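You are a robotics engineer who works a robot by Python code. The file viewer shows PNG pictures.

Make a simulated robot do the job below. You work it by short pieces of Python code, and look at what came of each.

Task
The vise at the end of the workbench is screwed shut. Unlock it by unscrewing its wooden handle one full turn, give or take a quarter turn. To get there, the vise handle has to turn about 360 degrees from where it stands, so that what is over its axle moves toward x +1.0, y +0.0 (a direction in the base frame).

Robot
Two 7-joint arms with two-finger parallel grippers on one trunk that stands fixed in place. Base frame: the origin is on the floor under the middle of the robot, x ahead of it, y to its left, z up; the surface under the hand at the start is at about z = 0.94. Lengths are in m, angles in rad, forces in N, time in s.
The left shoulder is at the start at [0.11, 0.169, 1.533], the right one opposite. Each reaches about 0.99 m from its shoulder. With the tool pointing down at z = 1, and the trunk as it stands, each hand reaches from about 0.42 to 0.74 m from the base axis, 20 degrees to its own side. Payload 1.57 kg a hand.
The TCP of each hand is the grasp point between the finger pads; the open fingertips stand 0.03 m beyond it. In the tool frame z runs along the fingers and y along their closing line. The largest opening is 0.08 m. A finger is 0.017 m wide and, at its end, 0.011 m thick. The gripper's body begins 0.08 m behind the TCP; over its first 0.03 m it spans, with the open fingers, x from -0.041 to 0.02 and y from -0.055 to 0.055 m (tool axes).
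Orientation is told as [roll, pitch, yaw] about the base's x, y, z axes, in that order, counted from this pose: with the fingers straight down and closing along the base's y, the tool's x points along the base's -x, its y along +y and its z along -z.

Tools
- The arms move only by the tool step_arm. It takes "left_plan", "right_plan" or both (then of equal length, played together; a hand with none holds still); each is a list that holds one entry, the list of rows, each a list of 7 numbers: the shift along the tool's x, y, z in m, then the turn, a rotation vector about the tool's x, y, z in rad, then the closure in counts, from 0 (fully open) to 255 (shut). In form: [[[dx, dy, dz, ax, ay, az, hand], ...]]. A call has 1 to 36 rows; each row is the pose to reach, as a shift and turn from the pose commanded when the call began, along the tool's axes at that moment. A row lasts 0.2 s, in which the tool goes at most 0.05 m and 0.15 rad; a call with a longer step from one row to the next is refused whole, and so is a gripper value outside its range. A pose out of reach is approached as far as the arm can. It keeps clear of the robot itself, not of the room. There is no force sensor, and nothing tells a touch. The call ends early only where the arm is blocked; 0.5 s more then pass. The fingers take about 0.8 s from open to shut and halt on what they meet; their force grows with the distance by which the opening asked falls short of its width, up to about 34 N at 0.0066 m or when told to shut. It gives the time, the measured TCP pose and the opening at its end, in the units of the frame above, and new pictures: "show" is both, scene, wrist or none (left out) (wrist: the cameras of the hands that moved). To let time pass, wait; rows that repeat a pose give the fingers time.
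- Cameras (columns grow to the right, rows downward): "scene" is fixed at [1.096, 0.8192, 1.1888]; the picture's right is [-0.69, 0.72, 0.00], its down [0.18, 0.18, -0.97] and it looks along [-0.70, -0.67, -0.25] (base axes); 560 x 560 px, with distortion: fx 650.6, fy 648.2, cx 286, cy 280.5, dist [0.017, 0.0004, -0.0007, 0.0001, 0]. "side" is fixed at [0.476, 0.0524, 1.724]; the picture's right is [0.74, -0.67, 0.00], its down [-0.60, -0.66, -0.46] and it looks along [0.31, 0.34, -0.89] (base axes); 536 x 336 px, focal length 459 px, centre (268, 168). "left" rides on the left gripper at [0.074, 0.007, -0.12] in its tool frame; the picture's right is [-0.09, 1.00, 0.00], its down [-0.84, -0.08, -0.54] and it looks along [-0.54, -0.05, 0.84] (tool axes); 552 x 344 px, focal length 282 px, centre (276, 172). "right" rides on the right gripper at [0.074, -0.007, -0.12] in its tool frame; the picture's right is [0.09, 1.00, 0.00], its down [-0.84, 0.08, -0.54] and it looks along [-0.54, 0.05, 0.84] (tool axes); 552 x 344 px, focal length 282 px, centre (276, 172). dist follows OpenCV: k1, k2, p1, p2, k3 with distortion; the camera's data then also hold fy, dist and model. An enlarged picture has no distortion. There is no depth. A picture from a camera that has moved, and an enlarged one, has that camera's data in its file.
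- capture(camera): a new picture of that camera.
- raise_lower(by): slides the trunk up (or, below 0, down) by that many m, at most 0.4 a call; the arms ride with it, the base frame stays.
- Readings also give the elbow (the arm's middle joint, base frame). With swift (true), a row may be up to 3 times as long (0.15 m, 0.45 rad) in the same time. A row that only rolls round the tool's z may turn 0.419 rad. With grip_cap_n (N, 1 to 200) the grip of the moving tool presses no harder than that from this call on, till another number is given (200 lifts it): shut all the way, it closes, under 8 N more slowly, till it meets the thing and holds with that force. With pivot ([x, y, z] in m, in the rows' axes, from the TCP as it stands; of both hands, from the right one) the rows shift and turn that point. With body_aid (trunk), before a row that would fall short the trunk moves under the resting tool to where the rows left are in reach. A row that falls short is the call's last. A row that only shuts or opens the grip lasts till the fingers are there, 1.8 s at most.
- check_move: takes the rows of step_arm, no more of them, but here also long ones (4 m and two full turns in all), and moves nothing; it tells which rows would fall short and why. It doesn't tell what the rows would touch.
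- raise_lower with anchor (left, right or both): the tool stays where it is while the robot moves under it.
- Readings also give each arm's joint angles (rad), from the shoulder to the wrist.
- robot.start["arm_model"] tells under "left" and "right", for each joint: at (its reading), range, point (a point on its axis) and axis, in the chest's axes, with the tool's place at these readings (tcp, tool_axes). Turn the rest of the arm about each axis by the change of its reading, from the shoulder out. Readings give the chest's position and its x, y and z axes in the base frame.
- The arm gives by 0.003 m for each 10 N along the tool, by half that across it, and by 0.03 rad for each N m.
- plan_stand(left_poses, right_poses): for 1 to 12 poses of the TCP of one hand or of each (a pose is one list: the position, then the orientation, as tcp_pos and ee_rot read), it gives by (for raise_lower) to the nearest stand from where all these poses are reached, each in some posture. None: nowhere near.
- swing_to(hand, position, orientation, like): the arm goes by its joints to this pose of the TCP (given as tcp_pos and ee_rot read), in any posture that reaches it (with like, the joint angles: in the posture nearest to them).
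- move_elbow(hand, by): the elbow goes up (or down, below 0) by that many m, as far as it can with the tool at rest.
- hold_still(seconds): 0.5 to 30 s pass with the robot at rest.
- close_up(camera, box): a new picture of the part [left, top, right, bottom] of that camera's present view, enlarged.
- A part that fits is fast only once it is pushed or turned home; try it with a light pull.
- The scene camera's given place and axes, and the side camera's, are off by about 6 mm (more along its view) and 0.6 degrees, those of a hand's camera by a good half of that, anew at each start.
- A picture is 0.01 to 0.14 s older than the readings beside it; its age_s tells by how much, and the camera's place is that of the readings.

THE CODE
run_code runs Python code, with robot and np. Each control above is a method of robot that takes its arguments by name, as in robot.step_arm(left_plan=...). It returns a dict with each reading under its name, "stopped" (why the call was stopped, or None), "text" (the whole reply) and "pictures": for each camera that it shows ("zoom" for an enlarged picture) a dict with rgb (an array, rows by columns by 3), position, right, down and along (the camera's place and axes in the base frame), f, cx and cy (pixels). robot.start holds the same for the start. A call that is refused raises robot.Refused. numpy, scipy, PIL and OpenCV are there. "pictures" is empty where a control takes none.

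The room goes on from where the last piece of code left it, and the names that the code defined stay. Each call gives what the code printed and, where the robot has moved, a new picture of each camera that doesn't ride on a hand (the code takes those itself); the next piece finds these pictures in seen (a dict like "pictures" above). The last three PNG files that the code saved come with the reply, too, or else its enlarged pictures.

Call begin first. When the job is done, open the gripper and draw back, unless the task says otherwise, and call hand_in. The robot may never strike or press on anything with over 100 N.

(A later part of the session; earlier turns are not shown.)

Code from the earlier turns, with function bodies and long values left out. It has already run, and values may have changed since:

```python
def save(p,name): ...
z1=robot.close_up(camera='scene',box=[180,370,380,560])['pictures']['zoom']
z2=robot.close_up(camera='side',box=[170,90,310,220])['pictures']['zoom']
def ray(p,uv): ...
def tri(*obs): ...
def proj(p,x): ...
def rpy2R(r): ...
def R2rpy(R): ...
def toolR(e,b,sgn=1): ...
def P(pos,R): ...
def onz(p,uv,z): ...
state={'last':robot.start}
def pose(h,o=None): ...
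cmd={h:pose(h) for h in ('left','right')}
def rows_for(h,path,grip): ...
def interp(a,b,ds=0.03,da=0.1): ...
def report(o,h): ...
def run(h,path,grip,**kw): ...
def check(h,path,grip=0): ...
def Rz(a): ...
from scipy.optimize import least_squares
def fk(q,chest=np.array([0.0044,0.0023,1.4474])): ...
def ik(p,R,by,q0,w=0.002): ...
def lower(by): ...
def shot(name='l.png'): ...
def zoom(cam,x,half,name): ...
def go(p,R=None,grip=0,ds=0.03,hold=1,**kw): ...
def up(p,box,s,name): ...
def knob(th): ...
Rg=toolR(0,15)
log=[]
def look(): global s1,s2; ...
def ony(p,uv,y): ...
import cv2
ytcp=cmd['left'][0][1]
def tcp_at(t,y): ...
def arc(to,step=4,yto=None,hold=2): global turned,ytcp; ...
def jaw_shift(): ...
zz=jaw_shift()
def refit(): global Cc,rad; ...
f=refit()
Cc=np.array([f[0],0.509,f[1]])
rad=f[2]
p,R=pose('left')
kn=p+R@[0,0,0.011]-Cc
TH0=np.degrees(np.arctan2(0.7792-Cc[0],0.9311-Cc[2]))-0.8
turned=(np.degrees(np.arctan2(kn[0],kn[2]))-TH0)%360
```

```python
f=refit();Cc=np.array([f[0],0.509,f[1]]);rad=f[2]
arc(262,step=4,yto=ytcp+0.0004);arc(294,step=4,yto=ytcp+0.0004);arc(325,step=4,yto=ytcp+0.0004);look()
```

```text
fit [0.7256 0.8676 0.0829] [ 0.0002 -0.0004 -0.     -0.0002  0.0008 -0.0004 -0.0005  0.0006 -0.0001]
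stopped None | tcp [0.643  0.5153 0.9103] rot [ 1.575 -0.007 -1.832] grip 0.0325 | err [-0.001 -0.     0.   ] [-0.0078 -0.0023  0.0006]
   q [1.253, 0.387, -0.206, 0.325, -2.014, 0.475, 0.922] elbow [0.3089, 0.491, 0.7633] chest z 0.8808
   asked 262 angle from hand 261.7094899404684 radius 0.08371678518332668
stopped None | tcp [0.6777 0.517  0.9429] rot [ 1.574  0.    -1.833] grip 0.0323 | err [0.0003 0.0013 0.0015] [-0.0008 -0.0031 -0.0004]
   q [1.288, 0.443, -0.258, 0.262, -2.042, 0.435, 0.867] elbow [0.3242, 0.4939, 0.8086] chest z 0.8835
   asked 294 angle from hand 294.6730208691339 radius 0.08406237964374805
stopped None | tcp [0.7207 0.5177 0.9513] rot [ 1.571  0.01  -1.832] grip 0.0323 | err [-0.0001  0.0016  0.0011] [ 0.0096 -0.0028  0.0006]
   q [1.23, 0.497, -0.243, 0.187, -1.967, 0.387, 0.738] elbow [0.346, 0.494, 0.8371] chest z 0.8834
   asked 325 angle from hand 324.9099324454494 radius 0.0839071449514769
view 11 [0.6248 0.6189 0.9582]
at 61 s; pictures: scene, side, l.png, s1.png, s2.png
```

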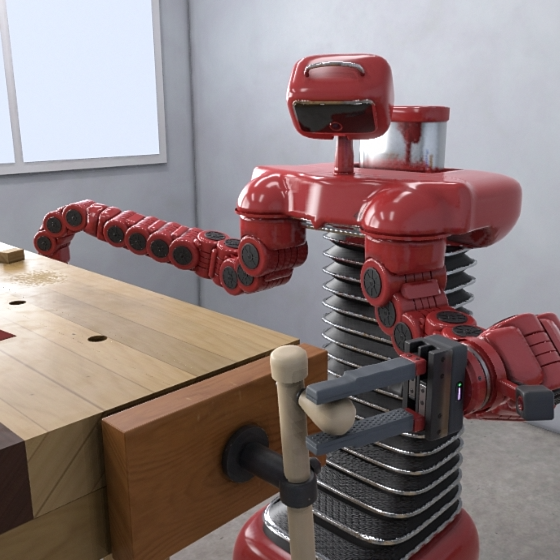

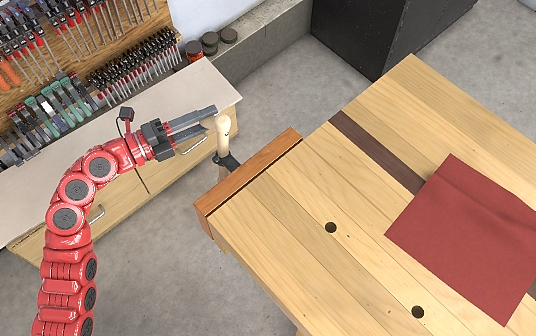

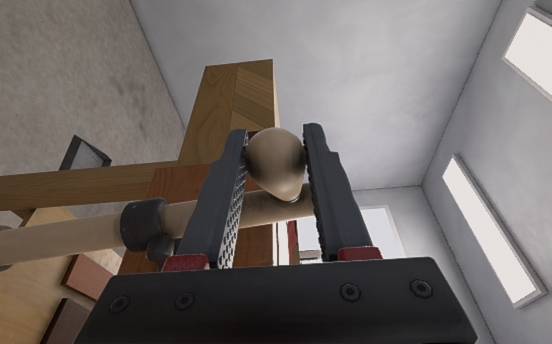

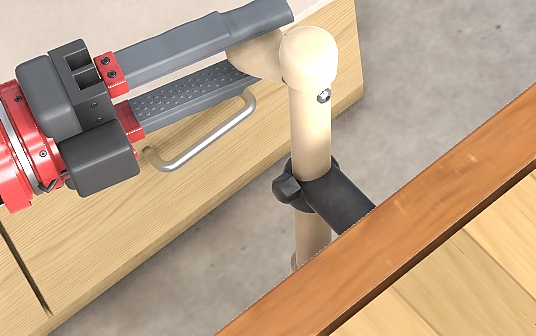

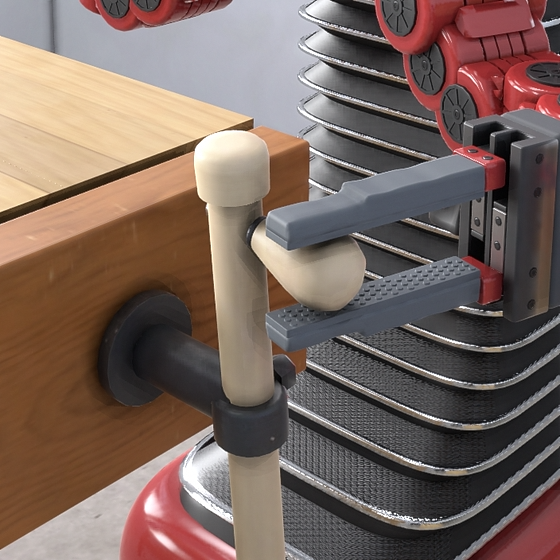

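```python
rad=0.0834
arc(360,step=4,yto=ytcp+0.0008,hold=3);zz=jaw_shift();save(np.nan if False else {'rgb':np.hstack([z1['rgb'],zz['rgb']])},'cmp.png');shot();
```

```text
stopped None | tcp [0.7679 0.5171 0.9338] rot [ 1.57   0.015 -1.834] grip 0.0327 | err [0.0004 0.0002 0.0014] [ 0.0147 -0.0031 -0.0014]
   q [1.105, 0.538, -0.19, 0.105, -1.843, 0.349, 0.524] elbow [0.3773, 0.4866, 0.8543] chest z 0.8835
   asked 360 angle from hand 359.6357233483353 radius 0.08475222602149379
jaw shift px [5 9] 0.996 mm 4.038745155573138 [1.8867 1.2469]
view 12 [0.6709 0.6183 0.9417]
at 64 s; pictures: scene, side, cmp.png, l.png
```

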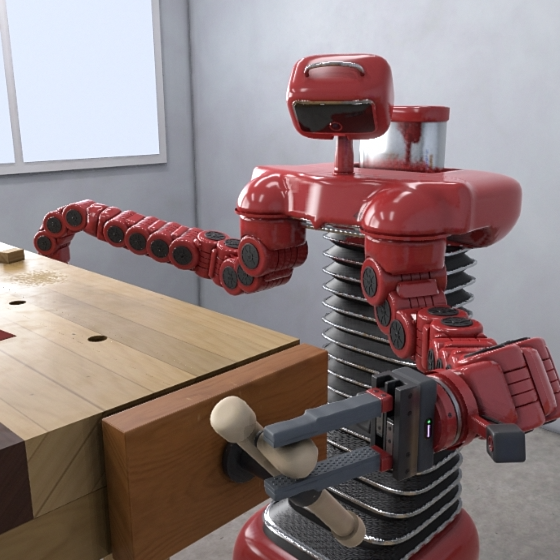

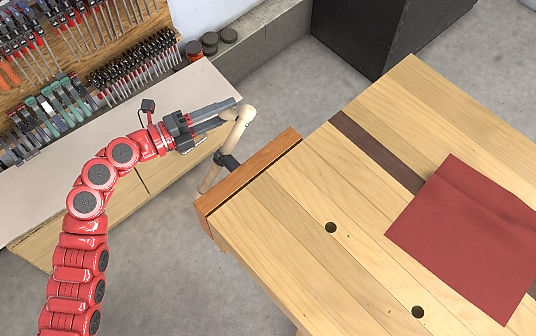

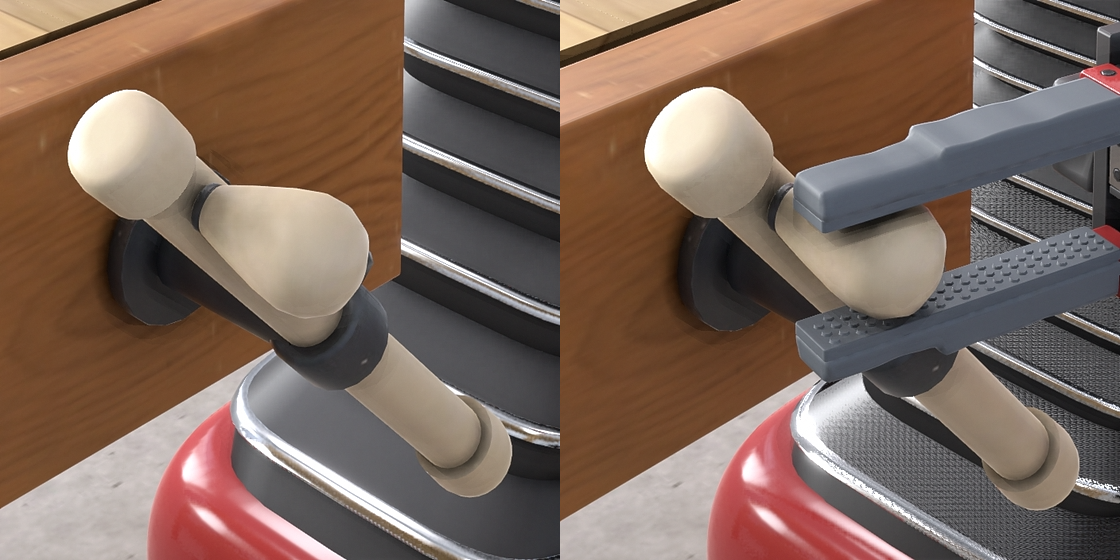

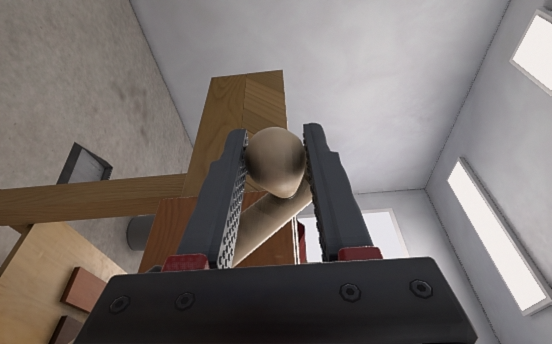

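```python
arc(362,step=2,hold=2)
o=run('left',[cmd['left']]*7,[150,130,100,60,20,0,0])
o=robot.hold_still(seconds=2);state['last']=o;report(o,'left');look()
```

```text
stopped None | tcp [0.7701 0.5166 0.932 ] rot [ 1.568  0.011 -1.833] grip 0.0327 | err [ 0.0004 -0.0003  0.0015] [ 0.0113 -0.0001 -0.0004]
   q [1.094, 0.539, -0.185, 0.101, -1.834, 0.347, 0.511] elbow [0.377, 0.484, 0.8567] chest z 0.8835
   asked 362 angle from hand 1.5684198107739462 radius 0.08475272566738203
stopped None | tcp [0.7694 0.5162 0.9295] rot [ 1.567  0.    -1.833] grip 0.0796 | err [-0.0003 -0.0007 -0.001 ] [ 0.001   0.0037 -0.0004]
   q [1.105, 0.536, -0.192, 0.105, -1.845, 0.347, 0.531] elbow [0.3763, 0.4843, 0.8558] chest z 0.8839
stopped None | tcp [0.7694 0.5162 0.9295] rot [ 1.567  0.    -1.833] grip 0.0796 | err [-0.0003 -0.0007 -0.001 ] [ 0.001   0.0037 -0.0004]
   q [1.105, 0.536, -0.192, 0.105, -1.845, 0.347, 0.531] elbow [0.3763, 0.4843, 0.8558] chest z 0.8839
view 13 [0.6724 0.6198 0.9368]
at 69 s; pictures: scene, side, l.png, s1.png, s2.png
```

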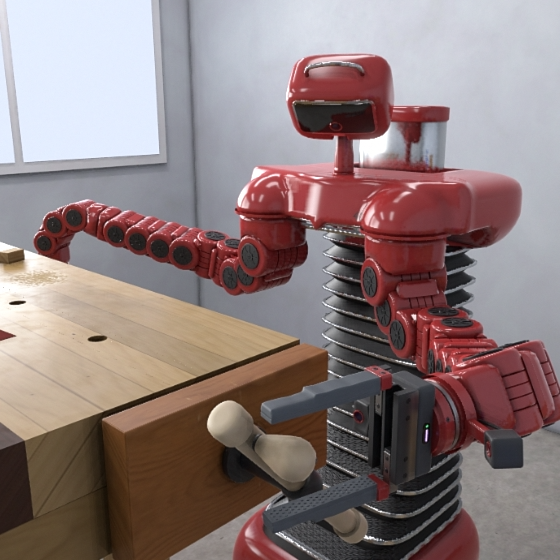

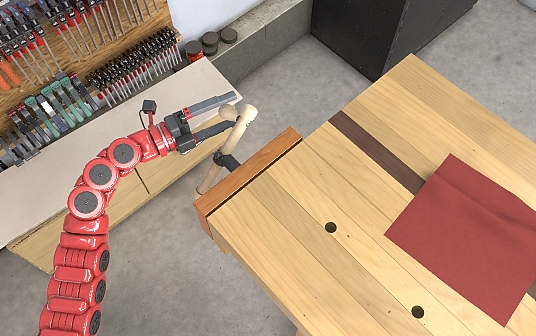

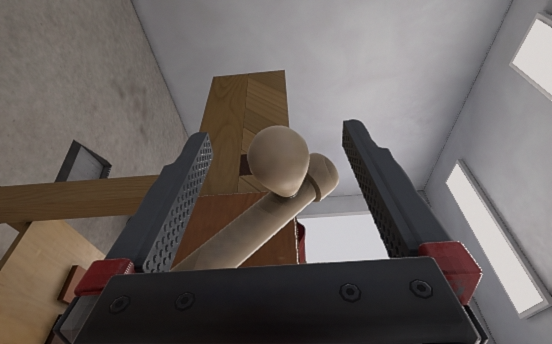

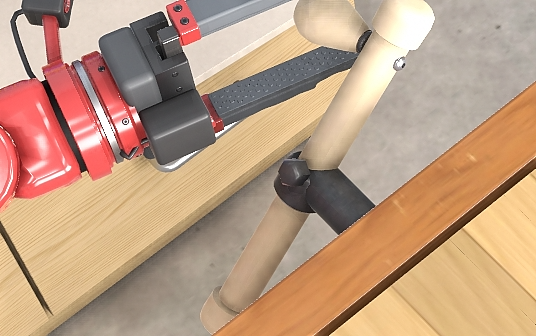

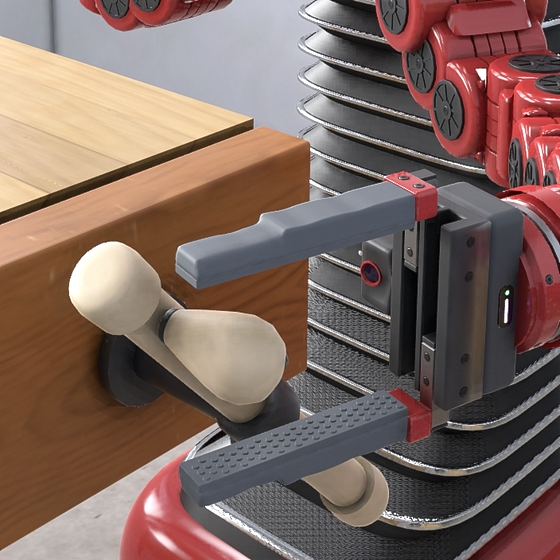

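```python
o=go(cmd['left'][0]-0.08*Rg[:,2]+[0,0.005,0],Rg,ds=0.015,hold=1)
tg=(np.array([0.59,0.61,0.95]),Rg)
c=check('left',interp(cmd['left'],tg,ds=0.02))
if 'every row' in c['text']: o=go(*tg,ds=0.02,hold=2)
o=robot.hold_still(seconds=3);state['last']=o;report(o,'left')
zz=jaw_shift();zs=robot.close_up(camera='side',box=[170,90,310,220])['pictures']['zoom']
save({'rgb':np.hstack([z1['rgb'],zz['rgb']])},'cmp.png');save({'rgb':np.hstack([z2['rgb'],zs['rgb']])},'cmp2.png')
```

```text
stopped None | tcp [0.6945 0.5446 0.9308] rot [ 1.567  0.002 -1.831] grip 0.0796 | err [0.0021 0.0019 0.0003] [0.0029 0.0032 0.0016]
   q [1.222, 0.473, -0.188, 0.204, -1.913, 0.417, 0.717] elbow [0.3295, 0.5089, 0.82] chest z 0.8839
every row is in reach
stopped None | tcp [0.5909 0.61   0.949 ] rot [ 1.567  0.    -1.833] grip 0.0796 | err [ 0.0009  0.     -0.001 ] [ 0.001   0.0037 -0.0004]
   q [1.323, 0.489, -0.089, 0.197, -1.691, 0.485, 0.693] elbow [0.2535, 0.5534, 0.8351] chest z 0.8839
stopped None | tcp [0.5911 0.6107 0.9497] rot [ 1.567  0.    -1.833] grip 0.0796 | err [ 0.0011  0.0007 -0.0003] [ 0.001   0.0037 -0.0004]
   q [1.323, 0.489, -0.089, 0.197, -1.691, 0.485, 0.693] elbow [0.2535, 0.5534, 0.8351] chest z 0.8839
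jaw shift px [7 8] 0.996 mm 4.5327361324311335 [1.8867 1.2469]
at 76 s; pictures: scene, side, cmp.png, cmp2.png
```

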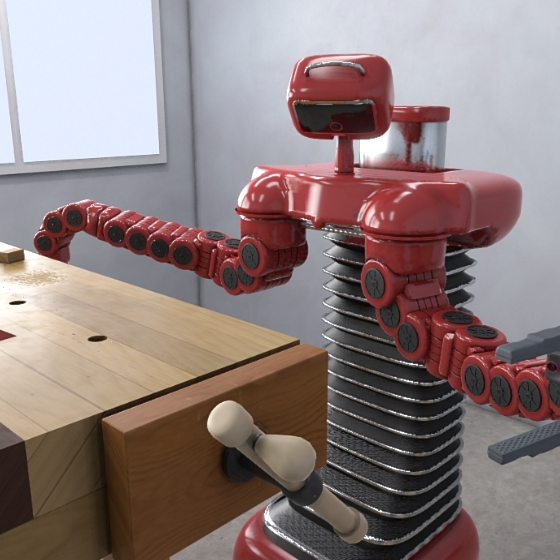

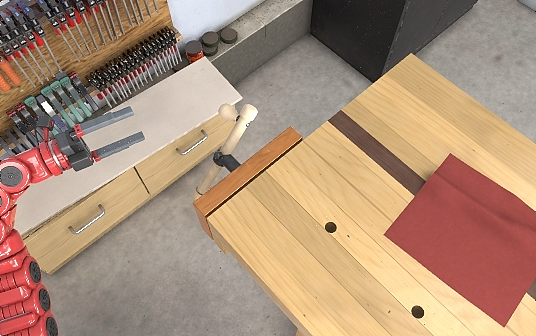

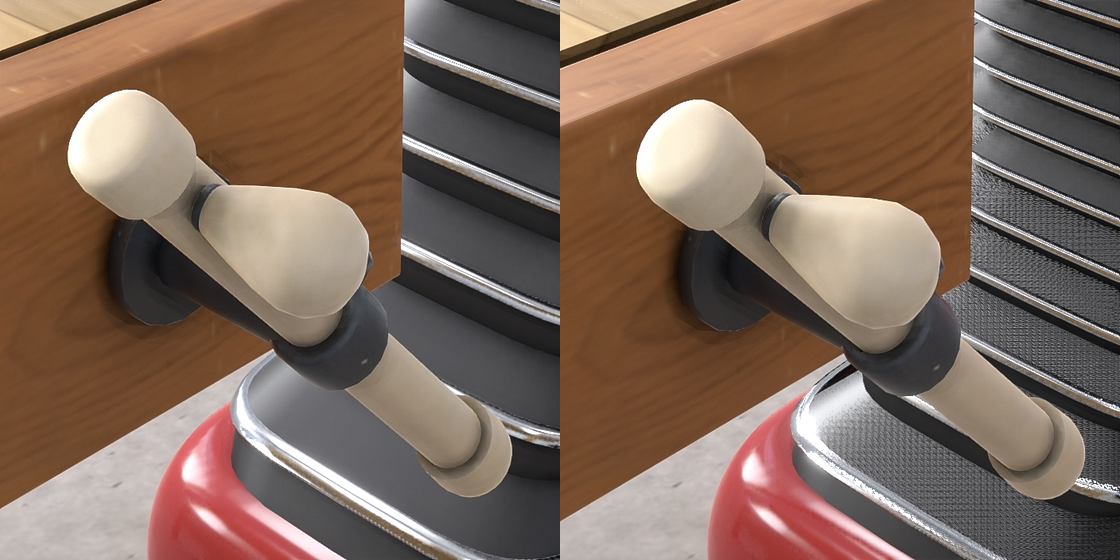

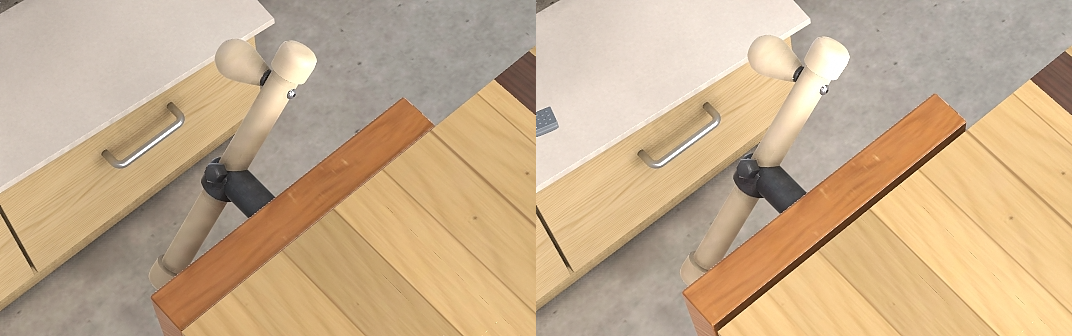

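Request:
hand_in()

```text
Handed in.
```

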